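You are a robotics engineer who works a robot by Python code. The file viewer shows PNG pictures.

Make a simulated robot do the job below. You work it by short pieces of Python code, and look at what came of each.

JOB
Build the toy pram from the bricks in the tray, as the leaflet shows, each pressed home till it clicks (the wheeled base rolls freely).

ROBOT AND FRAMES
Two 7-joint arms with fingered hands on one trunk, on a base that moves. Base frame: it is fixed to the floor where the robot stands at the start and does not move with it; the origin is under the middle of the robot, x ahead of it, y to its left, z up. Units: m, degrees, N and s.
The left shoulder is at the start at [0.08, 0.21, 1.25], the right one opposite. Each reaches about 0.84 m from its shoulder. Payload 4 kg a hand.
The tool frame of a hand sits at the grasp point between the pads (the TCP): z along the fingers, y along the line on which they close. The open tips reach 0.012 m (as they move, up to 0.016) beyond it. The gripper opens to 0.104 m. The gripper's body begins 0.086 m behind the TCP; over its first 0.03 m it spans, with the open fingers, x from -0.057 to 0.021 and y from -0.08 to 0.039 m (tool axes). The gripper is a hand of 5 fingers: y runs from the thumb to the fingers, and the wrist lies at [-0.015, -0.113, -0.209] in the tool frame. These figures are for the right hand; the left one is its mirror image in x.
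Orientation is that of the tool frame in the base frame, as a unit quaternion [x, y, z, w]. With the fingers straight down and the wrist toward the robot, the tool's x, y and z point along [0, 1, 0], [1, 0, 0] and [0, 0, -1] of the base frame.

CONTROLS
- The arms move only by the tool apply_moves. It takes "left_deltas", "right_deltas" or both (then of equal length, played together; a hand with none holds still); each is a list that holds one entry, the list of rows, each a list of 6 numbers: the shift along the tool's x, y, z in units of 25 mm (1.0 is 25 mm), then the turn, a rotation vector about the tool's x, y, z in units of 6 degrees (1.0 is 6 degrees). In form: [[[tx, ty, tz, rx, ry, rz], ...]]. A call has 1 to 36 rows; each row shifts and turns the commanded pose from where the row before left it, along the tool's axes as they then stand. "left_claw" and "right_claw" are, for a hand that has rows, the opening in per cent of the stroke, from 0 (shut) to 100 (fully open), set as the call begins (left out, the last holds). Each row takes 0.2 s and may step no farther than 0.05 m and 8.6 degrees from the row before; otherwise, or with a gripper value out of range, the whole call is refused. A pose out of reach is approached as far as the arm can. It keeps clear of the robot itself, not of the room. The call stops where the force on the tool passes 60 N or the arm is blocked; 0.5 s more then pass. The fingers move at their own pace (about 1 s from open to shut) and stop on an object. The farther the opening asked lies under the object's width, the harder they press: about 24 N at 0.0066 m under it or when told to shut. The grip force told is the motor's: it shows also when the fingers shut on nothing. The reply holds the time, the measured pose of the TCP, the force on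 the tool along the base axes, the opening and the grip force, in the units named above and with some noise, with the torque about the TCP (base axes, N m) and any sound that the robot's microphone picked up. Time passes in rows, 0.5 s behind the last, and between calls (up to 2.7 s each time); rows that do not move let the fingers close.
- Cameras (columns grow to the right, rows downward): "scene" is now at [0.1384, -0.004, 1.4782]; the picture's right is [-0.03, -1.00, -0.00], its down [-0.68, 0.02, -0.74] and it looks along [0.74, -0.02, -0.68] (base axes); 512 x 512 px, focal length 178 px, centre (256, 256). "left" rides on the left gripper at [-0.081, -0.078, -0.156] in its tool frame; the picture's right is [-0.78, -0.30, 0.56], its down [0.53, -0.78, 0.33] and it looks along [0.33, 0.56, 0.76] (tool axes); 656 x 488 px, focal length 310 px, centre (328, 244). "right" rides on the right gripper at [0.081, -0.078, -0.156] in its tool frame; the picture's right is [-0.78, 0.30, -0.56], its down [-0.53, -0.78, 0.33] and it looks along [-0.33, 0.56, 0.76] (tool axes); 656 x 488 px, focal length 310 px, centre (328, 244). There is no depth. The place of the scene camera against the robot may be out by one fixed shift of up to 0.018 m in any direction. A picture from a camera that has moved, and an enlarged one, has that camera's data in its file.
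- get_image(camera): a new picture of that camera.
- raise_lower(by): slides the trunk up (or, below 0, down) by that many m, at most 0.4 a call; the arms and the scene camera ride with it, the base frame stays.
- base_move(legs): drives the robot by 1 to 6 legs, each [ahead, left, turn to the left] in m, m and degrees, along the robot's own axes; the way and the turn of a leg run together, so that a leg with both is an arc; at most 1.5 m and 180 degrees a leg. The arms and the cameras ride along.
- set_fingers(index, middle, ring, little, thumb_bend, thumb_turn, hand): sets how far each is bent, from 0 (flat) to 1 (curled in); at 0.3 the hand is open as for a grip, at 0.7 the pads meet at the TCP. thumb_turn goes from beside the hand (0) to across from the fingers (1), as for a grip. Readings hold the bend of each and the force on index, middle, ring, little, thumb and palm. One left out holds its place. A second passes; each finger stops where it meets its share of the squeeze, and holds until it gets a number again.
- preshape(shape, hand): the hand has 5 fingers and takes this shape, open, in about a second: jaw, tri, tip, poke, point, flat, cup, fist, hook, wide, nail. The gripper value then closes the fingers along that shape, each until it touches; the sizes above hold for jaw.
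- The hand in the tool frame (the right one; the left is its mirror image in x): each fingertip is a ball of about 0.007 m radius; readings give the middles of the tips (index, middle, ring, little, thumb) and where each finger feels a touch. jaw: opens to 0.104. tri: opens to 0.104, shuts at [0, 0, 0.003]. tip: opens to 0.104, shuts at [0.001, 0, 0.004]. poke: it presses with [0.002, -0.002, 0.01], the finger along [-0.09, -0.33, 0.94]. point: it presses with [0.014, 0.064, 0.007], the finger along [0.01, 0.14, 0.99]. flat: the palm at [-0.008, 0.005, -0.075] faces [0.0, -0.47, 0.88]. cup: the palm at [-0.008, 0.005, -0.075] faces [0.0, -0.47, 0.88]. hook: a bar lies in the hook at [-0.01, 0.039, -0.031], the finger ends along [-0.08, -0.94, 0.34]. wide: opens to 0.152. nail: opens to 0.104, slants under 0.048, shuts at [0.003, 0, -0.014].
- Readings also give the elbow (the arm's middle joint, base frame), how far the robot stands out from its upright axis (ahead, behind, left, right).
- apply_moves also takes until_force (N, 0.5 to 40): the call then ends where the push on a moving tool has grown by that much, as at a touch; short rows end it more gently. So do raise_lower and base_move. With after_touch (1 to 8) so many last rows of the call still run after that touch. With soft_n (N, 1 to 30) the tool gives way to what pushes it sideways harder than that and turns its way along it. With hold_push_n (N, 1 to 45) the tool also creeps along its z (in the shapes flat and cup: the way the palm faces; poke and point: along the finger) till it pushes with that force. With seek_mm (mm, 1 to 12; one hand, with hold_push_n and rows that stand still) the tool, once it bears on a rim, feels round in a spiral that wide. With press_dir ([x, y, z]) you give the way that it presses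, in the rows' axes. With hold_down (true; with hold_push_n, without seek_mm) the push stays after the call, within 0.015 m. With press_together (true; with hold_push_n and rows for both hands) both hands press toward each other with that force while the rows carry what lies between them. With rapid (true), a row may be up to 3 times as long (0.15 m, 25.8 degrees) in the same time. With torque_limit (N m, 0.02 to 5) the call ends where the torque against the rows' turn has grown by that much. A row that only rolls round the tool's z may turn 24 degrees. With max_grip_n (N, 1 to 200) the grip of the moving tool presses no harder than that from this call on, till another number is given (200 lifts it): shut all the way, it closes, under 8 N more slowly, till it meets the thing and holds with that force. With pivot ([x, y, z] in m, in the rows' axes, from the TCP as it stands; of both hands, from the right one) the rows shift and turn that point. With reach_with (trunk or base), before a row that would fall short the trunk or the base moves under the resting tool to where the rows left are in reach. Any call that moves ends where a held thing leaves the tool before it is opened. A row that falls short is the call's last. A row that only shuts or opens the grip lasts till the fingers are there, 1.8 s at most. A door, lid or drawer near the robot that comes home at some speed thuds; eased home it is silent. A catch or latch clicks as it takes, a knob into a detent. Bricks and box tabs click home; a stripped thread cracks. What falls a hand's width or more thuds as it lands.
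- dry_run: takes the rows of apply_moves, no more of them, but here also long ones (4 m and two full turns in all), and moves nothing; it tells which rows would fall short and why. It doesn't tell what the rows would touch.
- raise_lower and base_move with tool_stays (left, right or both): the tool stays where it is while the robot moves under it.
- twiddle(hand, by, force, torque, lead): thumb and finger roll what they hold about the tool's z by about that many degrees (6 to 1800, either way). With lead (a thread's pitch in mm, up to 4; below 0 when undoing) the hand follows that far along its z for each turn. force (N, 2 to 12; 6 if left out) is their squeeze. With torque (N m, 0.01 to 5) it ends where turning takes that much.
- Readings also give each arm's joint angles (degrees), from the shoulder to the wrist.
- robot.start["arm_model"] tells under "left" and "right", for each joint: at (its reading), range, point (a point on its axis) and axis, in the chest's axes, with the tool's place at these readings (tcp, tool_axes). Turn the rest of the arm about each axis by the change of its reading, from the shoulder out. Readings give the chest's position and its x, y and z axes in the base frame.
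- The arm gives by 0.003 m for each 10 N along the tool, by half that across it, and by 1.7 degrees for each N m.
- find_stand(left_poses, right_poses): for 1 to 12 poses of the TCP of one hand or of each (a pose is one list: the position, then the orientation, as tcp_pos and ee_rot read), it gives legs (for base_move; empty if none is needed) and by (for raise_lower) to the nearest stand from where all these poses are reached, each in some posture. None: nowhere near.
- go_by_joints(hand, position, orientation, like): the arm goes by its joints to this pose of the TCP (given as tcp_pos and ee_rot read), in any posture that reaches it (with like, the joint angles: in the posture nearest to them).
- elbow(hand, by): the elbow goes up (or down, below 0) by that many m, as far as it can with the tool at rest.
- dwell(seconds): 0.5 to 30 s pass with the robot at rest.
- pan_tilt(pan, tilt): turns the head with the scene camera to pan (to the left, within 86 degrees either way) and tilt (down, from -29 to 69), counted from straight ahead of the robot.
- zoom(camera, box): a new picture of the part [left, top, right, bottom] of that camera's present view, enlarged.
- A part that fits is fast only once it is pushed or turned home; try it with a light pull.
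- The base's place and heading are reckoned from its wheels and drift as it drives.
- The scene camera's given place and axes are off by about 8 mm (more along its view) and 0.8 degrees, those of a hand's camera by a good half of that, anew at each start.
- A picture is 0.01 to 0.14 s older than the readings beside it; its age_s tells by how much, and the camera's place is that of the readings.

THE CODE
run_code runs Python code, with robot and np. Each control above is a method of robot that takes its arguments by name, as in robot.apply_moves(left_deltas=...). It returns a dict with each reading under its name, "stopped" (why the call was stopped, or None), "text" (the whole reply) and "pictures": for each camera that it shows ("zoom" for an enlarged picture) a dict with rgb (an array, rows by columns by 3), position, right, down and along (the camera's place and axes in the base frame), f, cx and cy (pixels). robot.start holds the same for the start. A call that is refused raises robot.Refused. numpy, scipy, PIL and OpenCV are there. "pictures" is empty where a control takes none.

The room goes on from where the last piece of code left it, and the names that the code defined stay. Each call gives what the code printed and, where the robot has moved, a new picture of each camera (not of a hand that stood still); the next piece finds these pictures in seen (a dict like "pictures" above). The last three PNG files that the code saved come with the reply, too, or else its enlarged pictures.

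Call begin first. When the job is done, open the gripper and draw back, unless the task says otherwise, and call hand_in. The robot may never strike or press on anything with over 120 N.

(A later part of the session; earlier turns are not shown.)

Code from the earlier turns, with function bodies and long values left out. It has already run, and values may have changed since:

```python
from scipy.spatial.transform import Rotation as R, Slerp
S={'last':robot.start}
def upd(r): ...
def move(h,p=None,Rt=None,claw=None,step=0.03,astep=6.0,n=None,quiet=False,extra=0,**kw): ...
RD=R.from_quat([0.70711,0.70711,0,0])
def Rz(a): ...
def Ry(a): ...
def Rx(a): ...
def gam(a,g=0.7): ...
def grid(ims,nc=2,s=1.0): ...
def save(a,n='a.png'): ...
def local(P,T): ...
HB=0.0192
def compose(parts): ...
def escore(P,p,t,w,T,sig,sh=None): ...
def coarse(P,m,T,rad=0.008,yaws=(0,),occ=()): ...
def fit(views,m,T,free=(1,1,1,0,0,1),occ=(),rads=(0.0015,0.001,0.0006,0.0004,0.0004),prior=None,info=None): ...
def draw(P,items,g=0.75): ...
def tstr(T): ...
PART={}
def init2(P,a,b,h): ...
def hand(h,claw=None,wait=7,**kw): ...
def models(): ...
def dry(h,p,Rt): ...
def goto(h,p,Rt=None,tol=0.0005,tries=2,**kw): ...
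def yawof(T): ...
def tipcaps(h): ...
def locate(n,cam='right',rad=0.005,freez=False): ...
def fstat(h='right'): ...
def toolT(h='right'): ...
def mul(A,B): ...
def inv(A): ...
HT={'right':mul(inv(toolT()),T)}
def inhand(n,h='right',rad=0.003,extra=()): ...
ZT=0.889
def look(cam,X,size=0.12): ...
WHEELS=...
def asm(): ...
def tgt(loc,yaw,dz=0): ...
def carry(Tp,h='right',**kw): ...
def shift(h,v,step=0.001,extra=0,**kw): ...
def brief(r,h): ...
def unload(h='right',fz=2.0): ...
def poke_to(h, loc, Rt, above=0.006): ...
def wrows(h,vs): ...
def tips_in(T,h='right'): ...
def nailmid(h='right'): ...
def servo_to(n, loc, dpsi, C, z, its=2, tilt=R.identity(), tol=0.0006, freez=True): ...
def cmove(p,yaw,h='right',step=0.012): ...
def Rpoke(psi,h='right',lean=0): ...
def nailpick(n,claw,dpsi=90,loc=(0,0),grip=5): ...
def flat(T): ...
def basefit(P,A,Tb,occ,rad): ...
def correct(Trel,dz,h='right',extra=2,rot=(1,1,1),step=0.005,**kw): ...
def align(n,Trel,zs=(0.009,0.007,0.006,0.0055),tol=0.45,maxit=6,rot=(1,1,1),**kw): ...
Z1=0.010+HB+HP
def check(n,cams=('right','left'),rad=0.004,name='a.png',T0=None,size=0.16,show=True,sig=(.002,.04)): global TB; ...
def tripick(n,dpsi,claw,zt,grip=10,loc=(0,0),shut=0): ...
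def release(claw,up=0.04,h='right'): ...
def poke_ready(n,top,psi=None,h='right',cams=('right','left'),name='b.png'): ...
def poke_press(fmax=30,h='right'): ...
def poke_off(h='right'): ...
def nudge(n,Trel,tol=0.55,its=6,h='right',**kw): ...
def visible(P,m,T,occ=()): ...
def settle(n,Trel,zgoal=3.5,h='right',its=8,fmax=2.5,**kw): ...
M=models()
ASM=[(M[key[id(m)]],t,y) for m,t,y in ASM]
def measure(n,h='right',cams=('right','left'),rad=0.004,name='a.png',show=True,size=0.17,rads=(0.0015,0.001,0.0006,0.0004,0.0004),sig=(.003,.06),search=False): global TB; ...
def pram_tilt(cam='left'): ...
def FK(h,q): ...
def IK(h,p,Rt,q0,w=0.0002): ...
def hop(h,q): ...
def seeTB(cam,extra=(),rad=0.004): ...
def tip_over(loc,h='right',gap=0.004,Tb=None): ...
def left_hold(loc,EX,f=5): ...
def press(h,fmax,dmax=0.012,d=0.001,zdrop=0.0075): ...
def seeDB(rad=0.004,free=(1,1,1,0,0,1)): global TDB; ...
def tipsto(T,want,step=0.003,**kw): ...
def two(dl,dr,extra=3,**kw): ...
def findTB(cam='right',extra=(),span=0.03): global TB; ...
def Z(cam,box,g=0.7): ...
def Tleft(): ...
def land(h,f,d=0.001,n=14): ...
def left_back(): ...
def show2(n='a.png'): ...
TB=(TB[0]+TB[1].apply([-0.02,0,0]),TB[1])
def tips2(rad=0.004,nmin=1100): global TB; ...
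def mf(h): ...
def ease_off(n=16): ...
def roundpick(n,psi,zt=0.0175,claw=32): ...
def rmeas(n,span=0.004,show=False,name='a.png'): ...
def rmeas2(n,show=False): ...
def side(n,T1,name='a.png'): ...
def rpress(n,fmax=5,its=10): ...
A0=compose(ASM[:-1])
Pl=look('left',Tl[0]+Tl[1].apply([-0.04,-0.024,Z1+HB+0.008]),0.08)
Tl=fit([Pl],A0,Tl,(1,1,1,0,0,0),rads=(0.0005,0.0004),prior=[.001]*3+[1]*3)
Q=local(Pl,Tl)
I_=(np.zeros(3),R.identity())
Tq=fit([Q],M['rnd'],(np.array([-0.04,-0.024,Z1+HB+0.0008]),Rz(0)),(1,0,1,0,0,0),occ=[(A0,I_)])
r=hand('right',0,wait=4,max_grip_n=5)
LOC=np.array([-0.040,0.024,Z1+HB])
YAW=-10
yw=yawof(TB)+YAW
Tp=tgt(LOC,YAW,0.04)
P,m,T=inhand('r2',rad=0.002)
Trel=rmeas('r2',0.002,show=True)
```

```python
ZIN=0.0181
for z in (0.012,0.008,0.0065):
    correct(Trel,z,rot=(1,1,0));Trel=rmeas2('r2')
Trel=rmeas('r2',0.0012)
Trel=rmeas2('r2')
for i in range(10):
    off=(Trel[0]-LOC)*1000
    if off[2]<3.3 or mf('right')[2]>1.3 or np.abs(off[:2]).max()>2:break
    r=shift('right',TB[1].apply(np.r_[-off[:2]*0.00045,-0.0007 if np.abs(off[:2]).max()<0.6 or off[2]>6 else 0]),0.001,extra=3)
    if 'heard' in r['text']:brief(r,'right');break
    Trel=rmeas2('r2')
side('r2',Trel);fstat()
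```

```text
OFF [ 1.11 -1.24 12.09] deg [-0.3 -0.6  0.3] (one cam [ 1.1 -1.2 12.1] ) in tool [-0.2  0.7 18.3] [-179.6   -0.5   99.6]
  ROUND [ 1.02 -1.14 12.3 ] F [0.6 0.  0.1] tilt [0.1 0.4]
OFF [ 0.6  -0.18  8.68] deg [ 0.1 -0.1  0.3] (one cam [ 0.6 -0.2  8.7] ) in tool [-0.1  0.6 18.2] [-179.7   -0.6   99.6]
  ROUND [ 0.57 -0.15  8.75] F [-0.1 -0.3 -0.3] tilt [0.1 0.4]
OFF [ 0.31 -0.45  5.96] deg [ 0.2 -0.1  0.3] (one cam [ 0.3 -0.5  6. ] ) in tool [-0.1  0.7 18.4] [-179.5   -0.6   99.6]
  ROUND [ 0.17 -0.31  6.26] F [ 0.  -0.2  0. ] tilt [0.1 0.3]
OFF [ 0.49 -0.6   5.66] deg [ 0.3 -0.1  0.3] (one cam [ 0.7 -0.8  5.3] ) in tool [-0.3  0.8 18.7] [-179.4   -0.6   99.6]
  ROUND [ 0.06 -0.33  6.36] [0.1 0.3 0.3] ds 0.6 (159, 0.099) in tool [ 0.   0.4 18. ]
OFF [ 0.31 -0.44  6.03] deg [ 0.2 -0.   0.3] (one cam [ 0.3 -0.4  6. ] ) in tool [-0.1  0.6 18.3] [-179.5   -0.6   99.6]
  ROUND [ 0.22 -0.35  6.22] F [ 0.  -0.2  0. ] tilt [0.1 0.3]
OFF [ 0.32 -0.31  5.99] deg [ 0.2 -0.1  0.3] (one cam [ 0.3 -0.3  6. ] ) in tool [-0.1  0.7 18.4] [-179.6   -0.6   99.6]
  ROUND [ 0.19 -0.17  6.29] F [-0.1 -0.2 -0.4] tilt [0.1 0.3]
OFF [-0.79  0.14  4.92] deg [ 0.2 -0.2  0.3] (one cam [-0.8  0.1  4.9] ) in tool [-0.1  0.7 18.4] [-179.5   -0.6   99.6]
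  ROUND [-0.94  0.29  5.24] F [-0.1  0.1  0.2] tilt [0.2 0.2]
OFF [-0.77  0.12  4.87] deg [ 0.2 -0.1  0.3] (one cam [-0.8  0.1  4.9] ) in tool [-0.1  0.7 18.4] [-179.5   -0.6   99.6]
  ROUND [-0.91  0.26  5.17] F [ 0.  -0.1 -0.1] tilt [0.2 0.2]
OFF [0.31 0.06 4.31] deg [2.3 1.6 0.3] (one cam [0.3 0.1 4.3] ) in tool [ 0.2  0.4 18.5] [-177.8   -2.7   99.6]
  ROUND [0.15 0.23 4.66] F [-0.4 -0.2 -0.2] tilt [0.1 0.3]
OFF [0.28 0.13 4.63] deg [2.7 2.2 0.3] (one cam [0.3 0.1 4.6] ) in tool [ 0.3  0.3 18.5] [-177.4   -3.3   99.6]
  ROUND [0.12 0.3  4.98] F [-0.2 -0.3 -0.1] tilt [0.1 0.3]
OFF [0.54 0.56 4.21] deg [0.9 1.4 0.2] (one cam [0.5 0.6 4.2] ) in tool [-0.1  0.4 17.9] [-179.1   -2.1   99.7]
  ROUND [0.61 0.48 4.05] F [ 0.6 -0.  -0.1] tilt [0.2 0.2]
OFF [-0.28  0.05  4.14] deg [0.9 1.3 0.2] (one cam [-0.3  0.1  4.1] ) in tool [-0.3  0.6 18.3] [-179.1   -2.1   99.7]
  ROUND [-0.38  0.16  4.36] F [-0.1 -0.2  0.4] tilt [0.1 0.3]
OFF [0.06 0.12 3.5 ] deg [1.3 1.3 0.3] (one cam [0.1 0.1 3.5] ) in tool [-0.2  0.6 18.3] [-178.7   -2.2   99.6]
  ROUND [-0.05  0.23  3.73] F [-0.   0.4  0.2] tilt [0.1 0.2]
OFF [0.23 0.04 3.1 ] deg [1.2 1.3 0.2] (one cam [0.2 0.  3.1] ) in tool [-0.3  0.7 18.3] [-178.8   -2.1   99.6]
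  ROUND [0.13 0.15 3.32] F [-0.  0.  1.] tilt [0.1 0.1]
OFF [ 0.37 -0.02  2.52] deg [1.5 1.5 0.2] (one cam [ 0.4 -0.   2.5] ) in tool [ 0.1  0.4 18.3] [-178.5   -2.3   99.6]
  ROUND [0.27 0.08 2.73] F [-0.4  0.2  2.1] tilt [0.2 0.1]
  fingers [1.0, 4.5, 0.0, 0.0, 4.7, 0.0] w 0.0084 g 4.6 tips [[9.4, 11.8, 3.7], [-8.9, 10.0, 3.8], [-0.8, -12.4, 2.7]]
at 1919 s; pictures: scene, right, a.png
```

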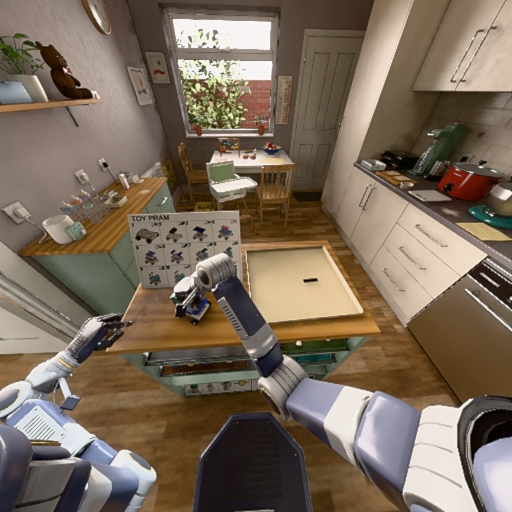

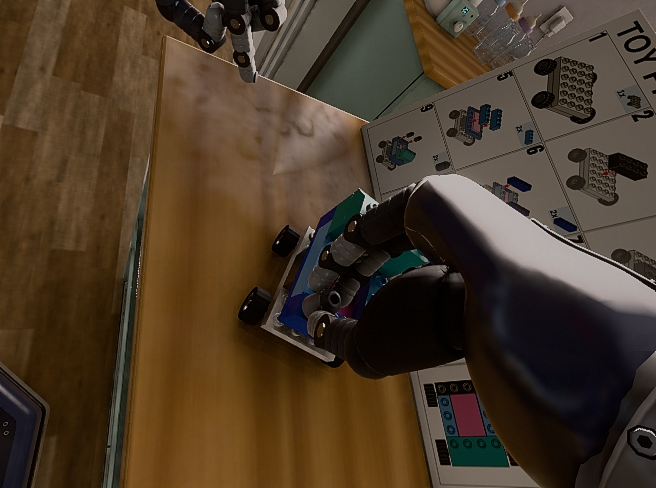

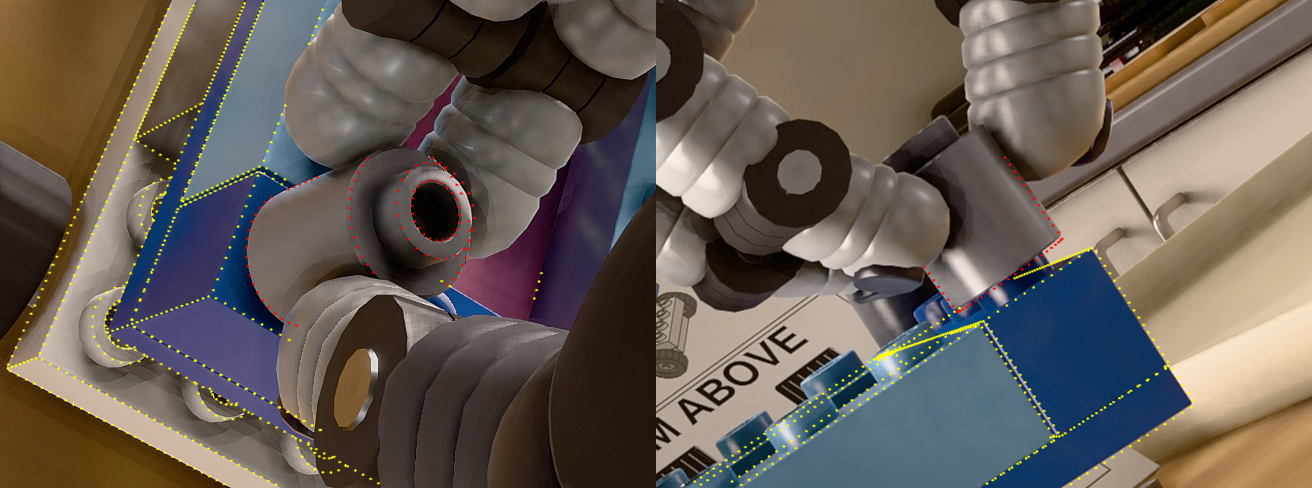

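```python
r=hand('right',None,wait=2,max_grip_n=6)
Trel=rpress('r2');fstat();side('r2',Trel)
```

```text
OFF [ 0.5  -0.06  2.26] deg [2.8 0.7 0.3] (one cam [ 0.5 -0.1  2.3] ) in tool [ 0.2  0.7 18. ] [-177.1   -1.7   99.6]
  ROUND [ 0.57 -0.13  2.11] F [ 0.  -0.2  2.6] tilt [0.1 0.2]
OFF [ 0.57 -0.22  1.81] deg [2.3 1.6 0.3] (one cam [ 0.6 -0.2  1.8] ) in tool [ 0.1  0.9 18. ] [-177.8   -2.7   99.6]
  ROUND [ 0.62 -0.26  1.72] F [ 0.5 -0.2  3.2] tilt [0.1 0.3]
OFF [ 0.55 -0.23  1.69] deg [2.4 2.2 0.2] (one cam [ 0.6 -0.2  1.7] ) in tool [ 0.1  0.8 18.1] [-177.8   -3.3   99.6]
  ROUND [ 0.54 -0.22  1.7 ] F [0.3 0.  2.7] tilt [0.1 0.3]
OFF [ 0.54 -0.24  1.4 ] deg [2.5 2.4 0.2] (one cam [ 0.5 -0.2  1.4] ) in tool [ 0.2  0.8 17.9] [-177.7   -3.6   99.6]
  ROUND [ 0.63 -0.33  1.21] F [ 0.4 -0.1  4.5] tilt [0.2 0.2]
OFF [ 0.69 -0.37  0.19] deg [2.2 1.3 0.3] (one cam [ 0.7 -0.4  0.2] ) in tool [ 0.2  1.1 18.4] [-177.8   -2.4   99.6]
  ROUND [ 0.57 -0.24  0.46] F [ 0.4 -0.3  4.3] tilt [0.1 0.2]
OFF [ 0.58 -0.09 -0.14] deg [2.7 1.2 0.3] (one cam [ 0.6 -0.1 -0.1] ) in tool [ 0.4  1.2 18.4] [-177.3   -2.5   99.6]
  ROUND [0.45 0.04 0.14] F [ 0.2 -0.2  3.8] tilt [0.1 0.3]
OFF [ 0.74 -0.14 -1.3 ] deg [3.  1.6 0.3] (one cam [ 0.7 -0.1 -1.3] ) in tool [ 0.5  1.1 18.3] [-177.    -2.8   99.6]
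  ROUND [ 0.64 -0.03 -1.07] F [0.  0.3 4.1] tilt [0.1 0.1]
right t 1926.6 pos [0.6589, 0.1757, 0.9799] F [0.6, 0.0, 4.5] w 0.0093 g 6.2 stop: 
   ! heard: click
OFF [ 0.51  0.05 -1.63] deg [2.9 1.2 0.3] (one cam [ 0.5  0.1 -1.6] ) in tool [ 0.7  1.2 18.2] [-177.1   -2.4   99.6]
  ROUND [ 0.46  0.11 -1.52] F [ 0.3 -0.3  4.6] tilt [0.2 0.2]
  fingers [2.7, 4.2, 0.0, 0.1, 5.9, 0.0] w 0.0093 g 6.2 tips [[9.3, 10.9, 3.8], [-8.9, 10.0, 3.8], [0.6, -11.8, 3.2]]
at 1927 s; pictures: scene, right, a.png
```

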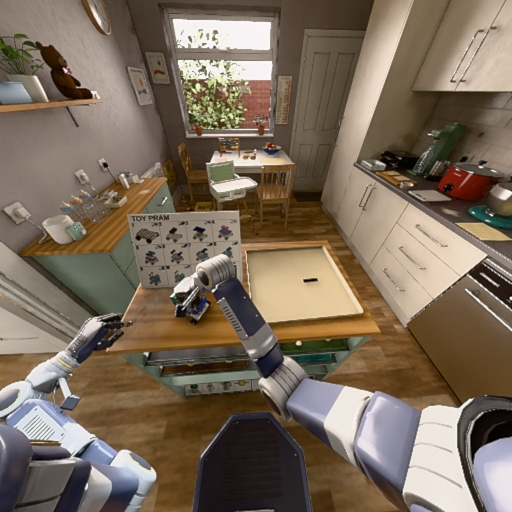

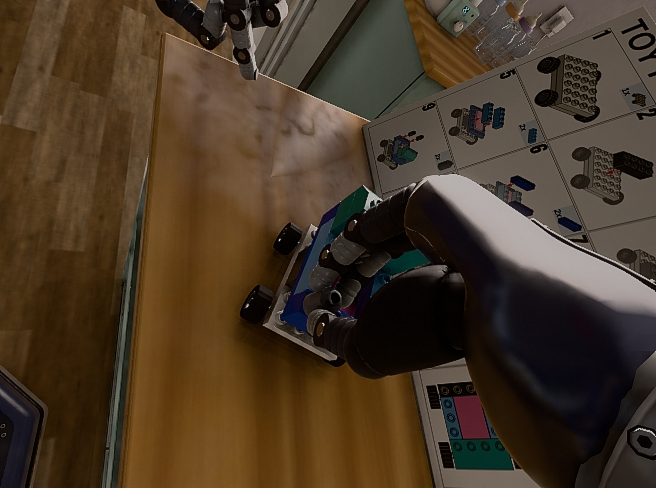

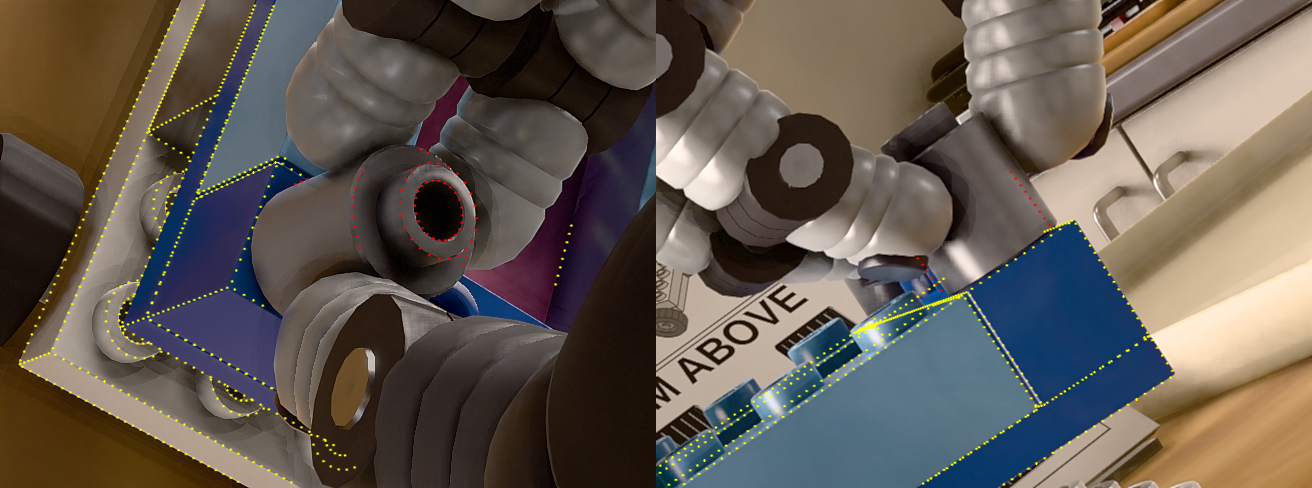

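```python
r=shift('right',[0,0,0.0012],0.001,extra=2);brief(r,'right')
r=hand('right',20,wait=7);fstat()
r=shift('right',[0,0,0.04],0.004,extra=1)
findTB('right',(),0.009)
ASM.append((M['rnd'],(-0.04,0.024,Z1+HB),0))
Rv=Rz(-27)*RD*Ry(50);Xv=np.array([0.70,0.035,0.985])
cp=Xv+Rv.apply([0.081,-0.078,-0.156]);print('cam',cp,Rv.apply([-0.33,0.56,0.76]))
Rv=Rz(62)*Ry(-30)*RD;Xv=np.array([0.70,0.10,0.975]);cp=Xv+Rv.apply([0.081,-0.078,-0.156]);print('cam',cp,Rv.apply([-0.33,0.56,0.76]),'wrist',Xv+Rv.apply([-0.015,-0.113,-0.209]));print(dry('right',Xv,Rv))
Tl=seeTB('left',(),0.004);Pl=look('left',Tl[0]+Tl[1].apply([-0.04,0,Z1+HB+0.008]),0.07)
Pr=look('right',TB[0]+TB[1].apply([-0.04,0,Z1+HB+0.008]),0.09)
save(grid([gam(Pr['rgb'],0.7),gam(Pl['rgb'],0.7)],2),'b.png')
```

```text
right t 1927.5 pos [0.6594, 0.1751, 0.98] F [-0.8, 0.8, 4.5] w 0.0083 g 6.5 stop: 
  fingers [0.0, 0.0, 0.0, 0.0, 0.0, 0.1] w 0.0203 g 0.1 tips [[8.9, 17.1, 3.6], [-8.8, 17.0, 4.8], [-0.5, -17.9, 2.8]]
right (0.6975 0.2012 0.9071) tilt 0.1 0.3 yaw 63.4 (1435, 0.074)
cam [0.5999 0.0103 1.1473] [ 0.667   0.0755 -0.7413]
cam [0.5601 0.0095 1.0711] [ 0.6975  0.6088 -0.3782] wrist [ 0.6182 -0.0857  1.0995]
every row is in reach
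at 1933 s; pictures: scene, right, b.png
```

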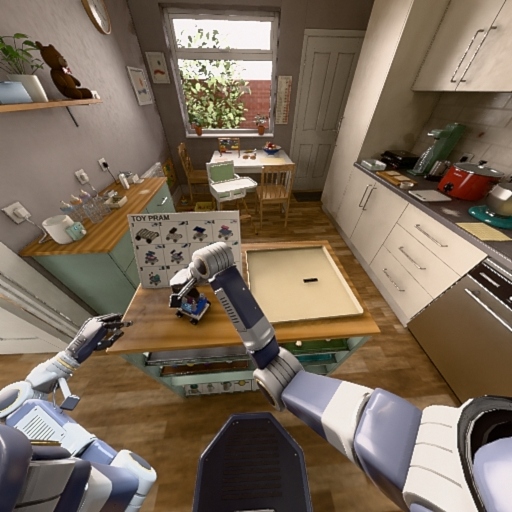

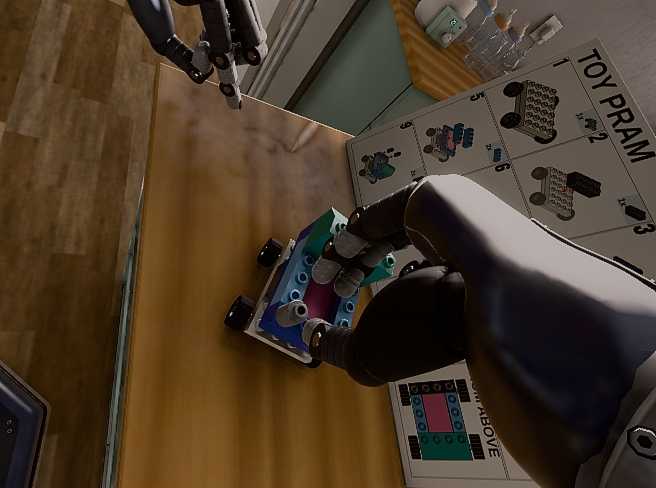

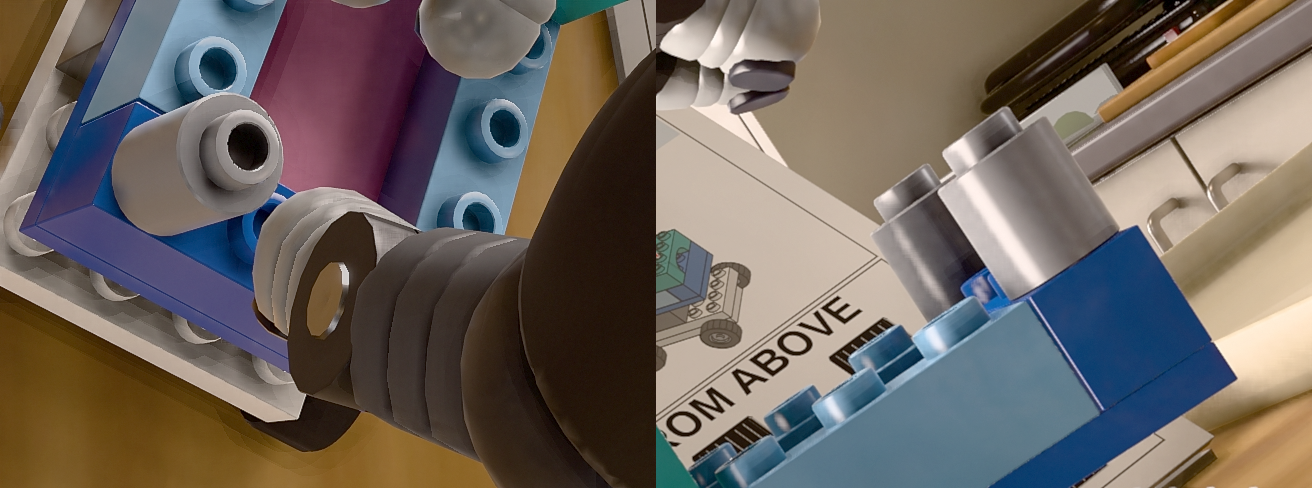

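```python
Rv=Rz(55)*Ry(-42)*RD;Xv=np.array([0.72,0.085,0.965]);print(dry('right',Xv,Rv),Xv+Rv.apply([0.081,-0.078,-0.156]),Xv+Rv.apply([-0.015,-0.113,-0.209]))
move('right',[0.68,0.09,1.025],None,quiet=True,step=0.02)
move('right',Xv,Rv,extra=2,until_force=6,step=0.015,astep=4)
Pr=look('right',TB[0]+TB[1].apply([-0.04,0,Z1+HB+0.004]),0.085);Pr2=look('right',TB[0]+TB[1].apply([-0.04,-0.024,Z1+HB+0.004]),0.04)
save(grid([gam(Pr['rgb'],0.6),gam(Pr2['rgb'],0.6)],2),'b.png')
```

```text
every row is in reach [ 0.5605 -0.0015  1.0287] [ 0.6039 -0.1069  1.0447]
right t 1937.4 pos [0.7206, 0.0844, 0.967] F [1.0, -0.7, 0.0] w 0.0203 g 0.0 stop:
at 1937 s; pictures: scene, right, b.png
```

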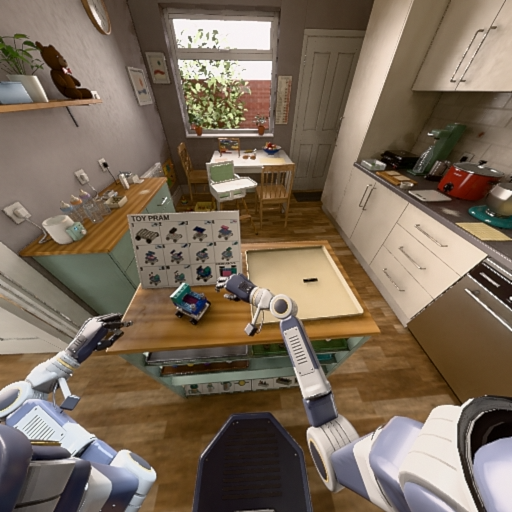

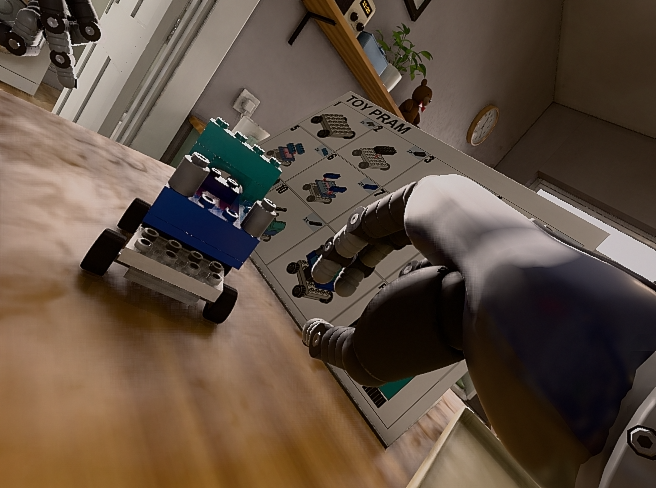

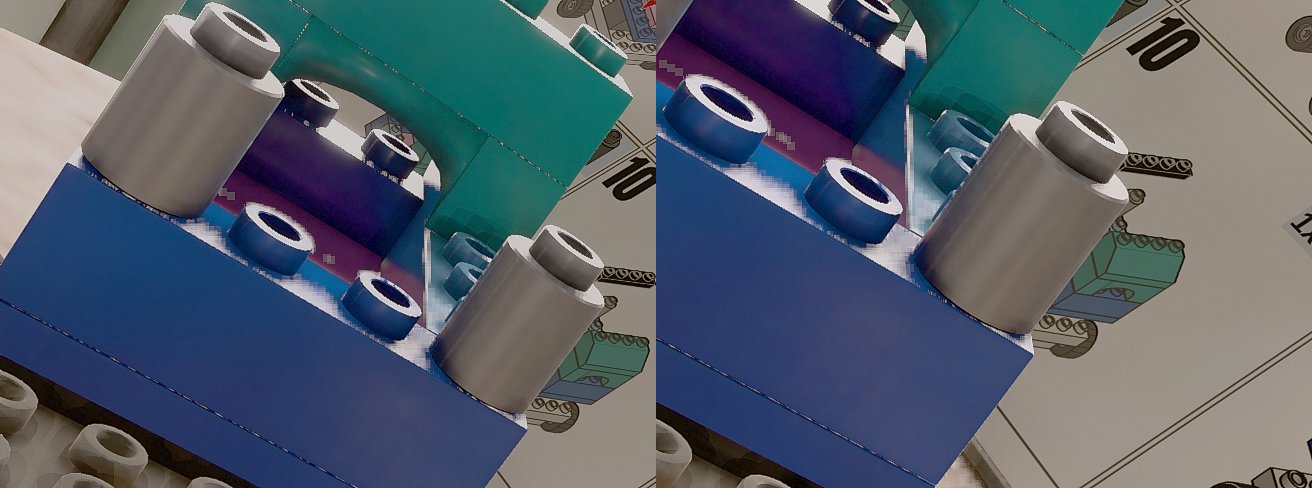

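```python
move('right',[0.72,0.04,1.02],Rz(45)*Ry(-20)*RD,quiet=True,step=0.02,astep=4)
move('right',[0.78,-0.20,1.0],Rz(6)*RD,quiet=True)
upd(robot.preshape(shape='nail',hand='right'))
T=PART['bp'][1]
move('right',T[0]+[0,0,0.06],Rz(yawof(T)+90)*RD,claw=26,quiet=True,extra=4,max_grip_n=12)
P,m,T=locate('bp',rad=0.007);fstat();save(draw(P,[(m,T)],0.5))
```

```text
bp (0.8218 -0.2762 0.8890) tilt 0.0 0.0 yaw -84.1 (303, 0.105)
  fingers [0.0, 0.0, 0.0, 0.1, 0.0, 0.0] w 0.0266 g 0.1 tips [[3.2, 20.0, -14.1], [-8.4, -4.2, -48.0], [2.4, -21.1, -14.8]]
at 1945 s; pictures: scene, right, a.png
```

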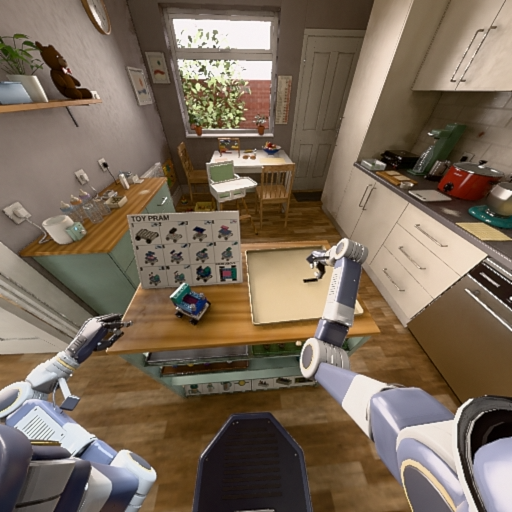

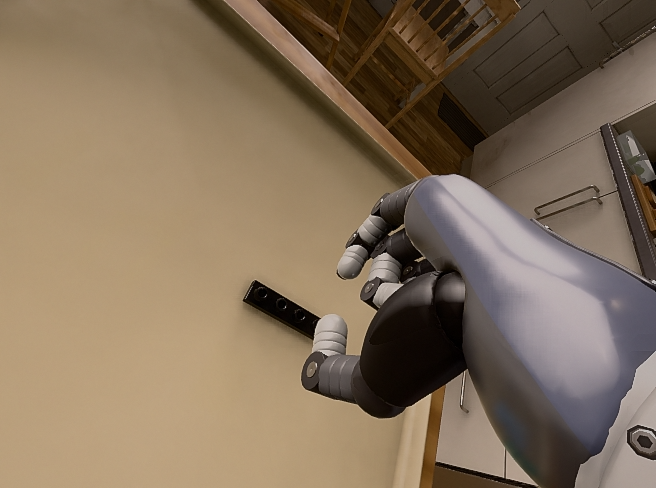

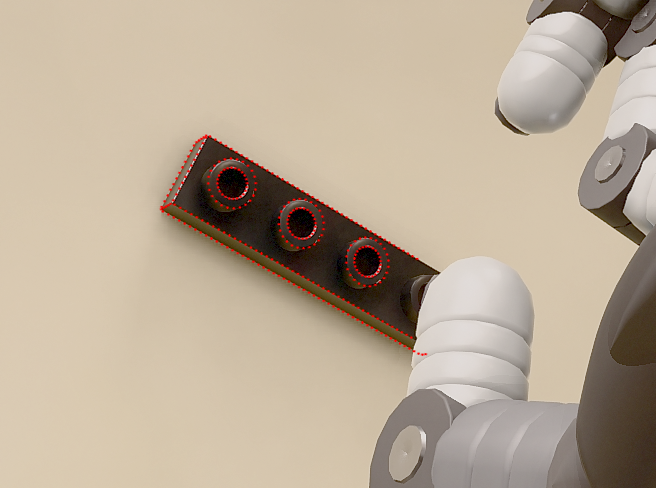

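```python
CN=np.array([0.0023,-0.0003,-0.0148])
P,m,T=nailpick('bp',26,90)
print(tips_in(T));save(draw(P,[(m,T)],0.5))
```

```text
bp (0.8224 -0.2756 0.8876) tilt 0.0 0.0 yaw -84.2 (300, 0.108)
  err [  1.5   1.7 -15. ]
bp (0.8221 -0.2756 0.8880) tilt 0.0 0.0 yaw -84.1 (261, 0.041)
  err [ 0.  -0.1  0.6]
right t 1953.4 pos [0.8233, -0.2772, 0.8825] F [0.5, 0.2, 1.5] w 0.0268 g 0.1 stop: stopped in row 15 (right hand): the force on the tool changed by as much as was asked; the commanded pose now 
  fingers [3.0, 0.0, 0.1, 0.1, 0.1, 0.0] w 0.0269 g 0.0 tips [[2.2, 21.5, -14.0], [-9.1, -3.6, -46.6], [2.4, -21.1, -14.8]]
bp (0.8221 -0.2761 0.8889) tilt 0.0 0.0 yaw -84.2 (244, 0.108)
[[ -0.4  22.2   6.6]
 [ 11.   -2.7  39.3]
 [ -0.3 -20.4   7.6]]
right t 1957.5 pos [0.8227, -0.2778, 0.8827] F [-0.7, -0.6, 2.1] w 0.0116 g 4.6 stop: 
  fingers [5.6, 0.0, 0.0, 0.1, 4.9, 0.0] w 0.0116 g 4.6 tips [[3.3, 11.9, -13.8], [-8.4, -3.4, -57.3], [3.6, -13.3, -14.5]]
bp (0.8222 -0.2754 0.8870) tilt 0.0 0.0 yaw -84.3 (212, 0.102)
[[ -0.9  12.8   7.3]
 [ 11.   -2.1  50.9]
 [ -1.  -12.4   8.2]]
right t 1958.5 pos [0.8228, -0.278, 0.8955] F [0.0, -0.6, 0.2] w 0.0103 g 5.2 stop: 
  fingers [4.9, 0.0, 0.0, 0.1, 5.1, 0.1] w 0.0103 g 5.2 tips [[3.0, 11.9, -12.9], [-8.4, -3.4, -57.3], [2.4, -14.3, -15.6]]
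held (0.8215 -0.2756 0.8996) tilt 7.6 -5.5 yaw -83.1 (207, 0.047) in tool [ 2.2 -0.8 -4.5]
[[  0.1  13.8   6.6]
 [ 15.5   4.5  51.4]
 [  0.7 -11.8  12.8]]
at 1959 s; pictures: scene, right, a.png
```

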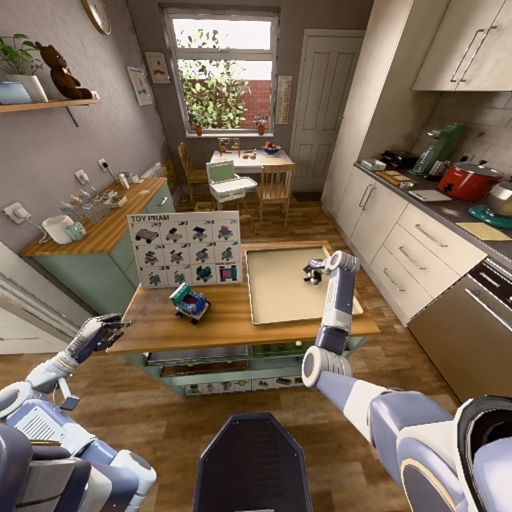

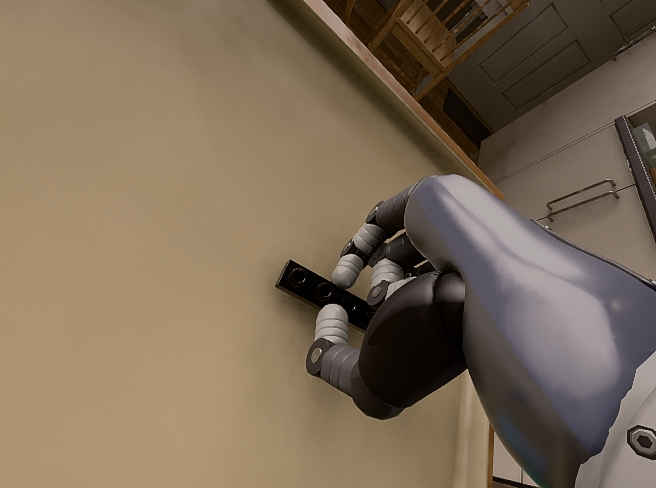

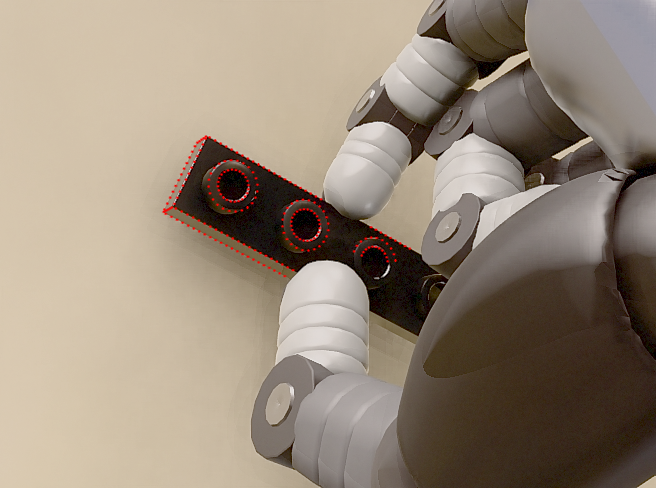

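```python
def heldfit(n,tilts=(-12,-8,-4,0,4,8,12)):
    m=M[PART[n][0]];Tt=toolT();T0=mul(Tt,HT['right']);P=look('right',T0[0]+[0,0,0.003],0.085);P['caps']=[(C,r*0.8) for C,r in P['caps']]
    res=[]
    for ax in tilts:
        for ay in (-6,0,6):
            T1=(T0[0],Rz(yawof(T0))*Rx(ax)*Ry(ay));T1=coarse(P,m,T1,0.002,(0,));T1=fit([P],m,T1,(1,1,1,1,1,1),rads=(0.001,0.0006,0.0004,0.0003))
            res.append((escore(P,*visible(P,m,T1,()),T1,1.0)[0],T1,S['fit']))
    res.sort(key=lambda x:-x[0])
    for s,T1,f in res[:4]:print(round(float(s),1),tstr(T1),f,(mul(inv(Tt),T1)[0]*1000).round(1))
    T=res[0][1];HT['right']=mul(inv(Tt),T);return P,m,T
r=hand('right',None,wait=8);fstat()
P,m,T=heldfit('bp');print(tips_in(T));save(grid([draw(P,[(m,T)],0.45),gam(P['rgb'],0.45)],2))
```

```text
fingers [5.0, 0.0, 0.1, 0.0, 5.1, 0.0] w 0.0102 g 4.8 tips [[3.0, 11.9, -12.9], [-8.4, -3.4, -57.3], [2.4, -14.3, -15.6]]
3.5 (0.8212 -0.2755 0.8993) tilt 6.9 -6.3 yaw -80.0 (218, 0.033) [ 1.9 -1.1 -4.5]
3.5 (0.8212 -0.2756 0.8992) tilt 6.9 -6.5 yaw -80.0 (223, 0.034) [ 1.8 -1.1 -4.5]
3.5 (0.8212 -0.2756 0.8992) tilt 6.9 -6.4 yaw -80.0 (220, 0.037) [ 1.9 -1.1 -4.5]
3.5 (0.8212 -0.2756 0.8993) tilt 6.9 -6.4 yaw -80.0 (219, 0.031) [ 1.9 -1.1 -4.6]
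[[  0.7  14.    6.6]
 [ 15.9   3.5  51.3]
 [ -0.2 -11.6  12.7]]
at 1960 s; pictures: scene, a.png
```

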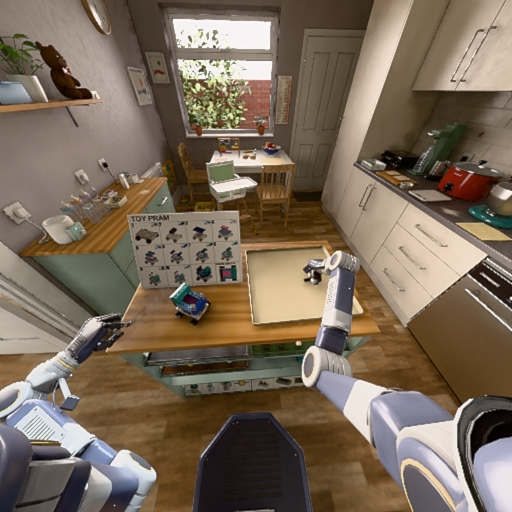

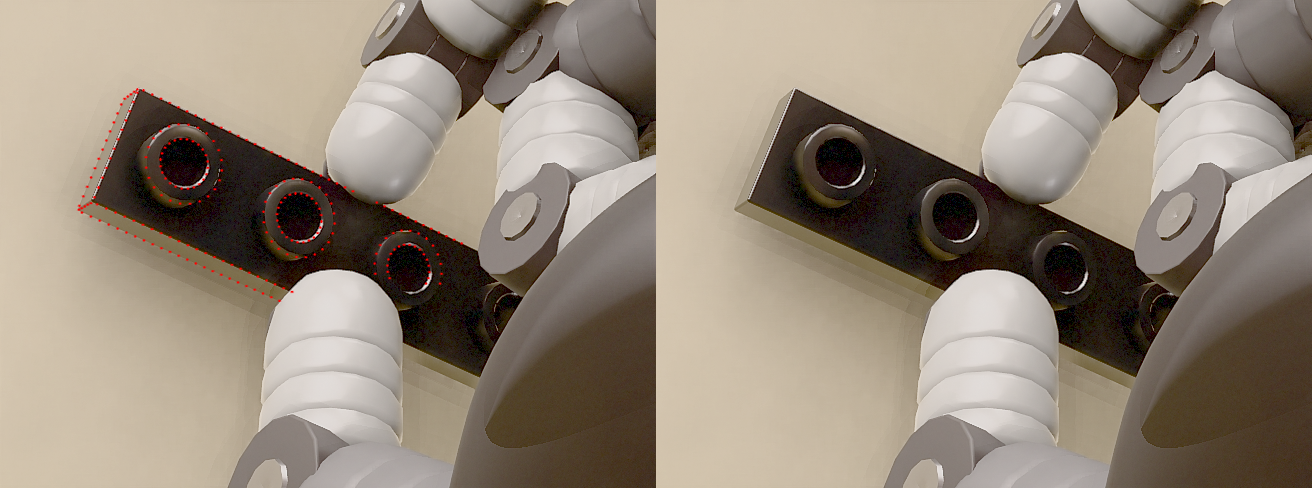

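```python
r=shift('right',[0,0,-0.016],0.001,until_force=2);brief(r,'right')
r=hand('right',26,wait=7);fstat()
r=shift('right',[0,0,0.016],0.003,extra=1)
PART['bp']=('bp',(np.r_[T[0][:2],ZT],Rz(-82)))
P,m,T=locate('bp',rad=0.004)
P,m,T=servo_to('bp',(0,0),90,CN,0.02,its=3,tilt=Rx(-2.5))
r=shift('right',[0,0,-0.018],0.001,until_force=2);brief(r,'right')
r=hand('right',None,wait=8,hold_push_n=4);fstat()
P,m,T=locate('bp',rad=0.003,freez=True);print(tips_in(T));save(draw(P,[(m,T)],0.5))
```

```text
right t 1963.2 pos [0.8232, -0.2786, 0.8846] F [0.3, -0.5, 1.9] w 0.0101 g 5.0 stop: stopped in row 13 (right hand): the force on the tool changed by as much as was asked; the commanded pose now 
  fingers [0.1, 0.0, 0.0, 0.0, 0.0, 0.0] w 0.026 g 0.1 tips [[1.7, 20.5, -12.6], [-10.1, -3.8, -46.3], [1.1, -20.8, -15.3]]
bp (0.8211 -0.2760 0.8890) tilt 0.0 0.0 yaw -81.4 (278, 0.108)
bp (0.8217 -0.2763 0.8879) tilt 0.0 0.0 yaw -81.3 (283, 0.044)
  err [-0.5  0.7 -6.6]
bp (0.8213 -0.2762 0.8870) tilt 0.0 0.0 yaw -81.4 (268, 0.105)
  err [-0.5 -0.4 -0.4]
right t 1971.4 pos [0.8248, -0.2777, 0.882] F [0.3, -0.1, 1.6] w 0.0265 g 0.1 stop: stopped in row 14 (right hand): the force on the tool changed by as much as was asked; the commanded pose now 
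  fingers [0.0, 0.0, 0.0, 0.1, 3.4, 0.0] w 0.0267 g 0.1 tips [[1.7, 20.5, -12.6], [-10.1, -3.8, -46.3], [1.1, -20.8, -15.3]]
bp (0.8203 -0.2751 0.8874) tilt 0.0 0.0 yaw -81.4 (251, 0.108)
[[ -0.2  21.7   7.3]
 [ 11.5  -4.   39.9]
 [  0.3 -19.7   8.2]]
at 1973 s; pictures: scene, right, a.png
```

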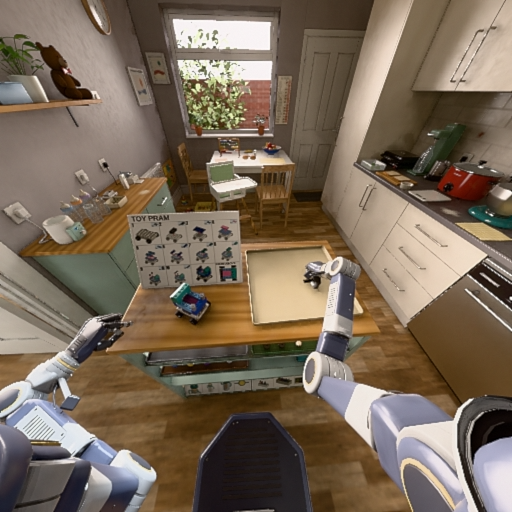

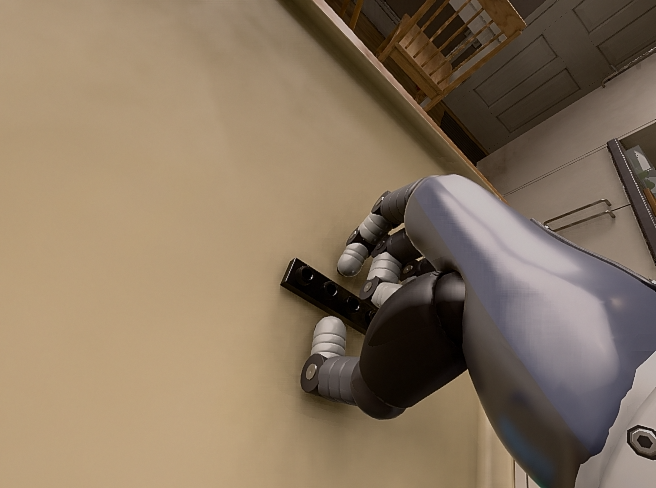

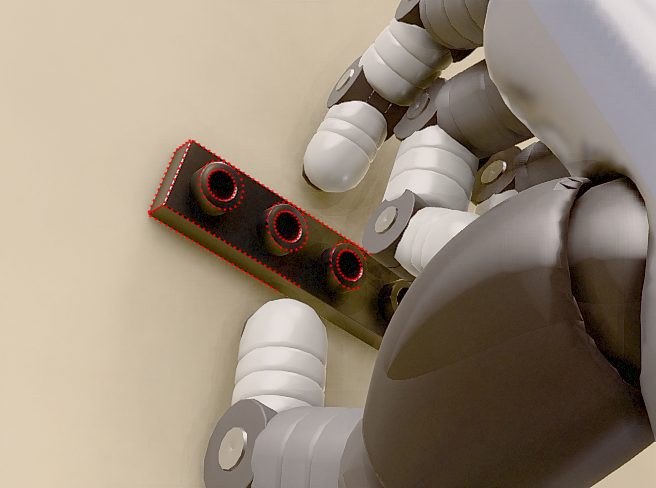

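```python
for i in range(3):
    f=S['last']['right_finger forces']
    if f[0]>0.9:break
    r=upd(robot.apply_moves(right_deltas=[[[0,0,0,0.7/6,0,0]]+[[0]*6]*6],hold_push_n=4));print(r['right_finger forces'])
r=hand('right',0,wait=10,max_grip_n=5,hold_push_n=4);brief(r,'right');fstat()
P,m,T=locate('bp',rad=0.003,freez=True);print(tips_in(T));HT['right']=mul(inv(toolT()),T)
r=shift('right',[0,0,0.014],0.005,extra=4);fstat()
P,m,T=heldfit('bp',(-6,0,6));print(tips_in(T));save(grid([draw(P,[(m,T)],0.45),gam(P['rgb'],0.45)],2))
```

```text
[0.5, 0.0, 0.1, 0.0, 2.7, 0.0]
[0.1, 0.1, 0.1, 0.0, 4.8, 0.1]
[1.9, 0.0, 0.1, 0.0, 3.0, 0.0]
right t 1980.7 pos [0.8245, -0.2768, 0.8828] F [0.1, -1.3, 3.8] w 0.0109 g 5.4 stop: 
  fingers [6.3, 0.0, 0.0, 0.1, 5.6, 0.0] w 0.0109 g 5.4 tips [[3.9, 12.5, -14.3], [-8.7, -2.5, -57.0], [2.9, -15.0, -14.8]]
bp (0.8233 -0.2755 0.8873) tilt 0.0 0.0 yaw -81.3 (217, 0.104)
[[ -1.8  13.5   7.8]
 [ 10.7  -2.1  50.3]
 [ -0.9 -14.    8. ]]
  fingers [3.5, 0.0, 0.0, 0.1, 3.8, 0.0] w 0.01 g 4.7 tips [[4.2, 11.7, -13.0], [-8.7, -2.5, -57.0], [2.9, -15.0, -14.8]]
3.4 (0.8227 -0.2757 0.8984) tilt 7.9 -5.9 yaw -79.6 (217, 0.034) [ 1.7 -1.1 -4.7]
3.4 (0.8226 -0.2757 0.8984) tilt 7.9 -6.0 yaw -79.7 (220, 0.031) [ 1.7 -1.1 -4.7]
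3.4 (0.8226 -0.2757 0.8984) tilt 7.9 -5.9 yaw -79.7 (220, 0.026) [ 1.7 -1.1 -4.7]
3.4 (0.8226 -0.2757 0.8984) tilt 8.0 -6.1 yaw -79.7 (220, 0.028) [ 1.7 -1.1 -4.7]
[[ -1.1  13.8   6.8]
 [ 15.7   4.5  50.8]
 [ -0.6 -12.5  11.9]]
at 1982 s; pictures: scene, right, a.png
```

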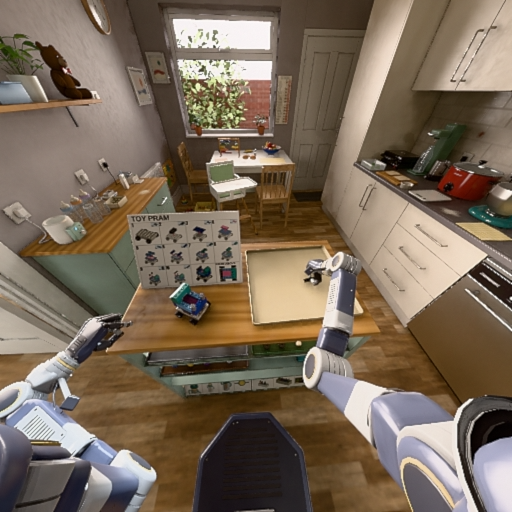

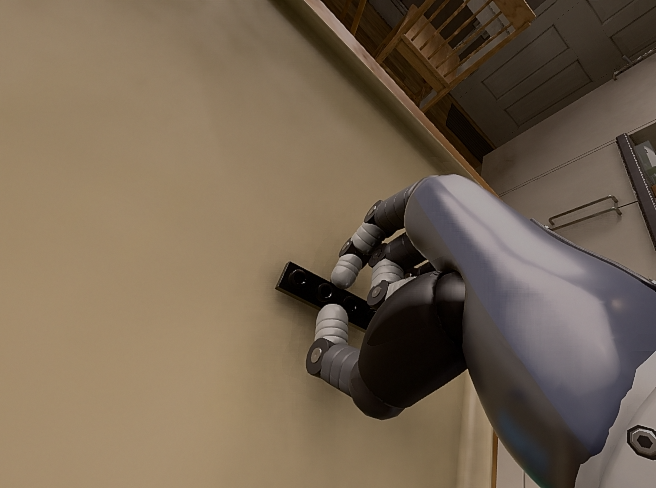

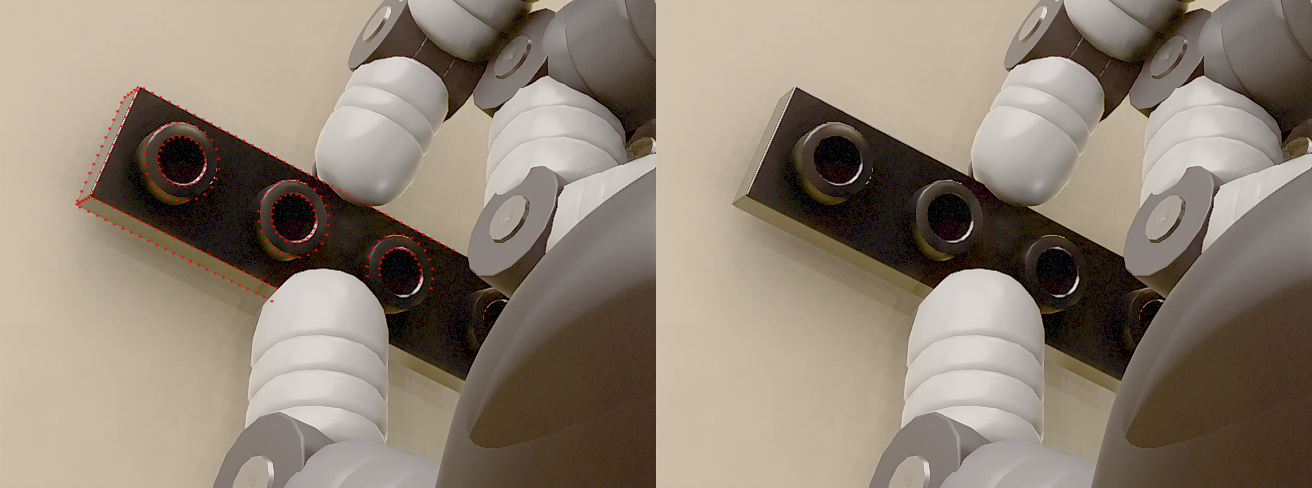

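```python
LOC=np.array([-0.040,0,Z1+2*HB]);YAW=-90
yw=yawof(TB)+YAW
Tt=mul(tgt(LOC,YAW),inv(HT['right']));print('hand back dir',TB[1].inv().apply(Tt[1].apply([0,0,-1])).round(2),dry('right',Tt[0],Tt[1]))
cmove([0.815,-0.27,0.925],-75,step=0.006)
P,m,T=inhand('bp',rad=0.002);fstat()
cmove([0.76,-0.20,0.925],yw,step=0.008)
P,m,T=inhand('bp',rad=0.002);fstat()
cmove([0.72,-0.06,0.96],yw,step=0.012);cmove([0.68,0.08,1.01],yw,step=0.012)
Tp=tgt(LOC,YAW,0.035);cmove(Tp[0],yw,step=0.008)
P,m,T=inhand('bp',rad=0.002);fstat()
findTB('right',(),0.006)
carry(tgt(LOC,YAW,0.018))
Trel=measure('bp',rad=0.004)
```

```text
hand back dir [ 0.12 -0.1   0.99] every row is in reach
held (0.8131 -0.2702 0.9230) tilt -0.4 -0.3 yaw -74.5 (195, 0.063) in tool [ 1.5 -0.8 -4. ]
  fingers [3.6, 0.0, 0.0, 0.0, 3.7, 0.0] w 0.01 g 5.2 tips [[4.2, 11.7, -13.0], [-8.7, -2.5, -57.0], [2.9, -15.0, -14.8]]
held (0.7578 -0.1991 0.9247) tilt 0.2 -2.0 yaw -32.3 (195, 0.06) in tool [ 1.9 -1.  -4.8]
  fingers [4.5, 0.1, 0.1, 0.0, 4.6, 0.1] w 0.01 g 5.3 tips [[2.8, 12.6, -13.0], [-8.7, -2.5, -57.0], [3.9, -15.2, -15.2]]
held (0.6796 0.1667 1.0177) tilt 4.3 -2.1 yaw -21.1 (198, 0.068) in tool [ 1.  -1.4 -4.4]
  fingers [4.6, 0.0, 0.0, 0.0, 4.8, 0.0] w 0.0106 g 4.8 tips [[3.1, 10.8, -13.7], [-8.7, -2.5, -57.0], [2.4, -14.7, -14.6]]
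right (0.6973 0.2006 0.9070) tilt 0.0 0.1 yaw 63.5 (1442, 0.138)
right (0.6962 0.2004 0.9074) tilt 0.1 0.1 yaw 63.4 (1205, 0.074); left (0.6971 0.2011 0.9064) tilt 0.1 0.2 yaw 64.0 (690, 0.072); 
OFF [-0.15  1.47 17.29] deg [0.3 3.  0.7] (one cam [-0.   1.3 16.8] ) in tool [ 1.6 -1.4 -5.5] [-171.6    9.8  178.2]
at 1999 s; pictures: scene, right, a.png
```

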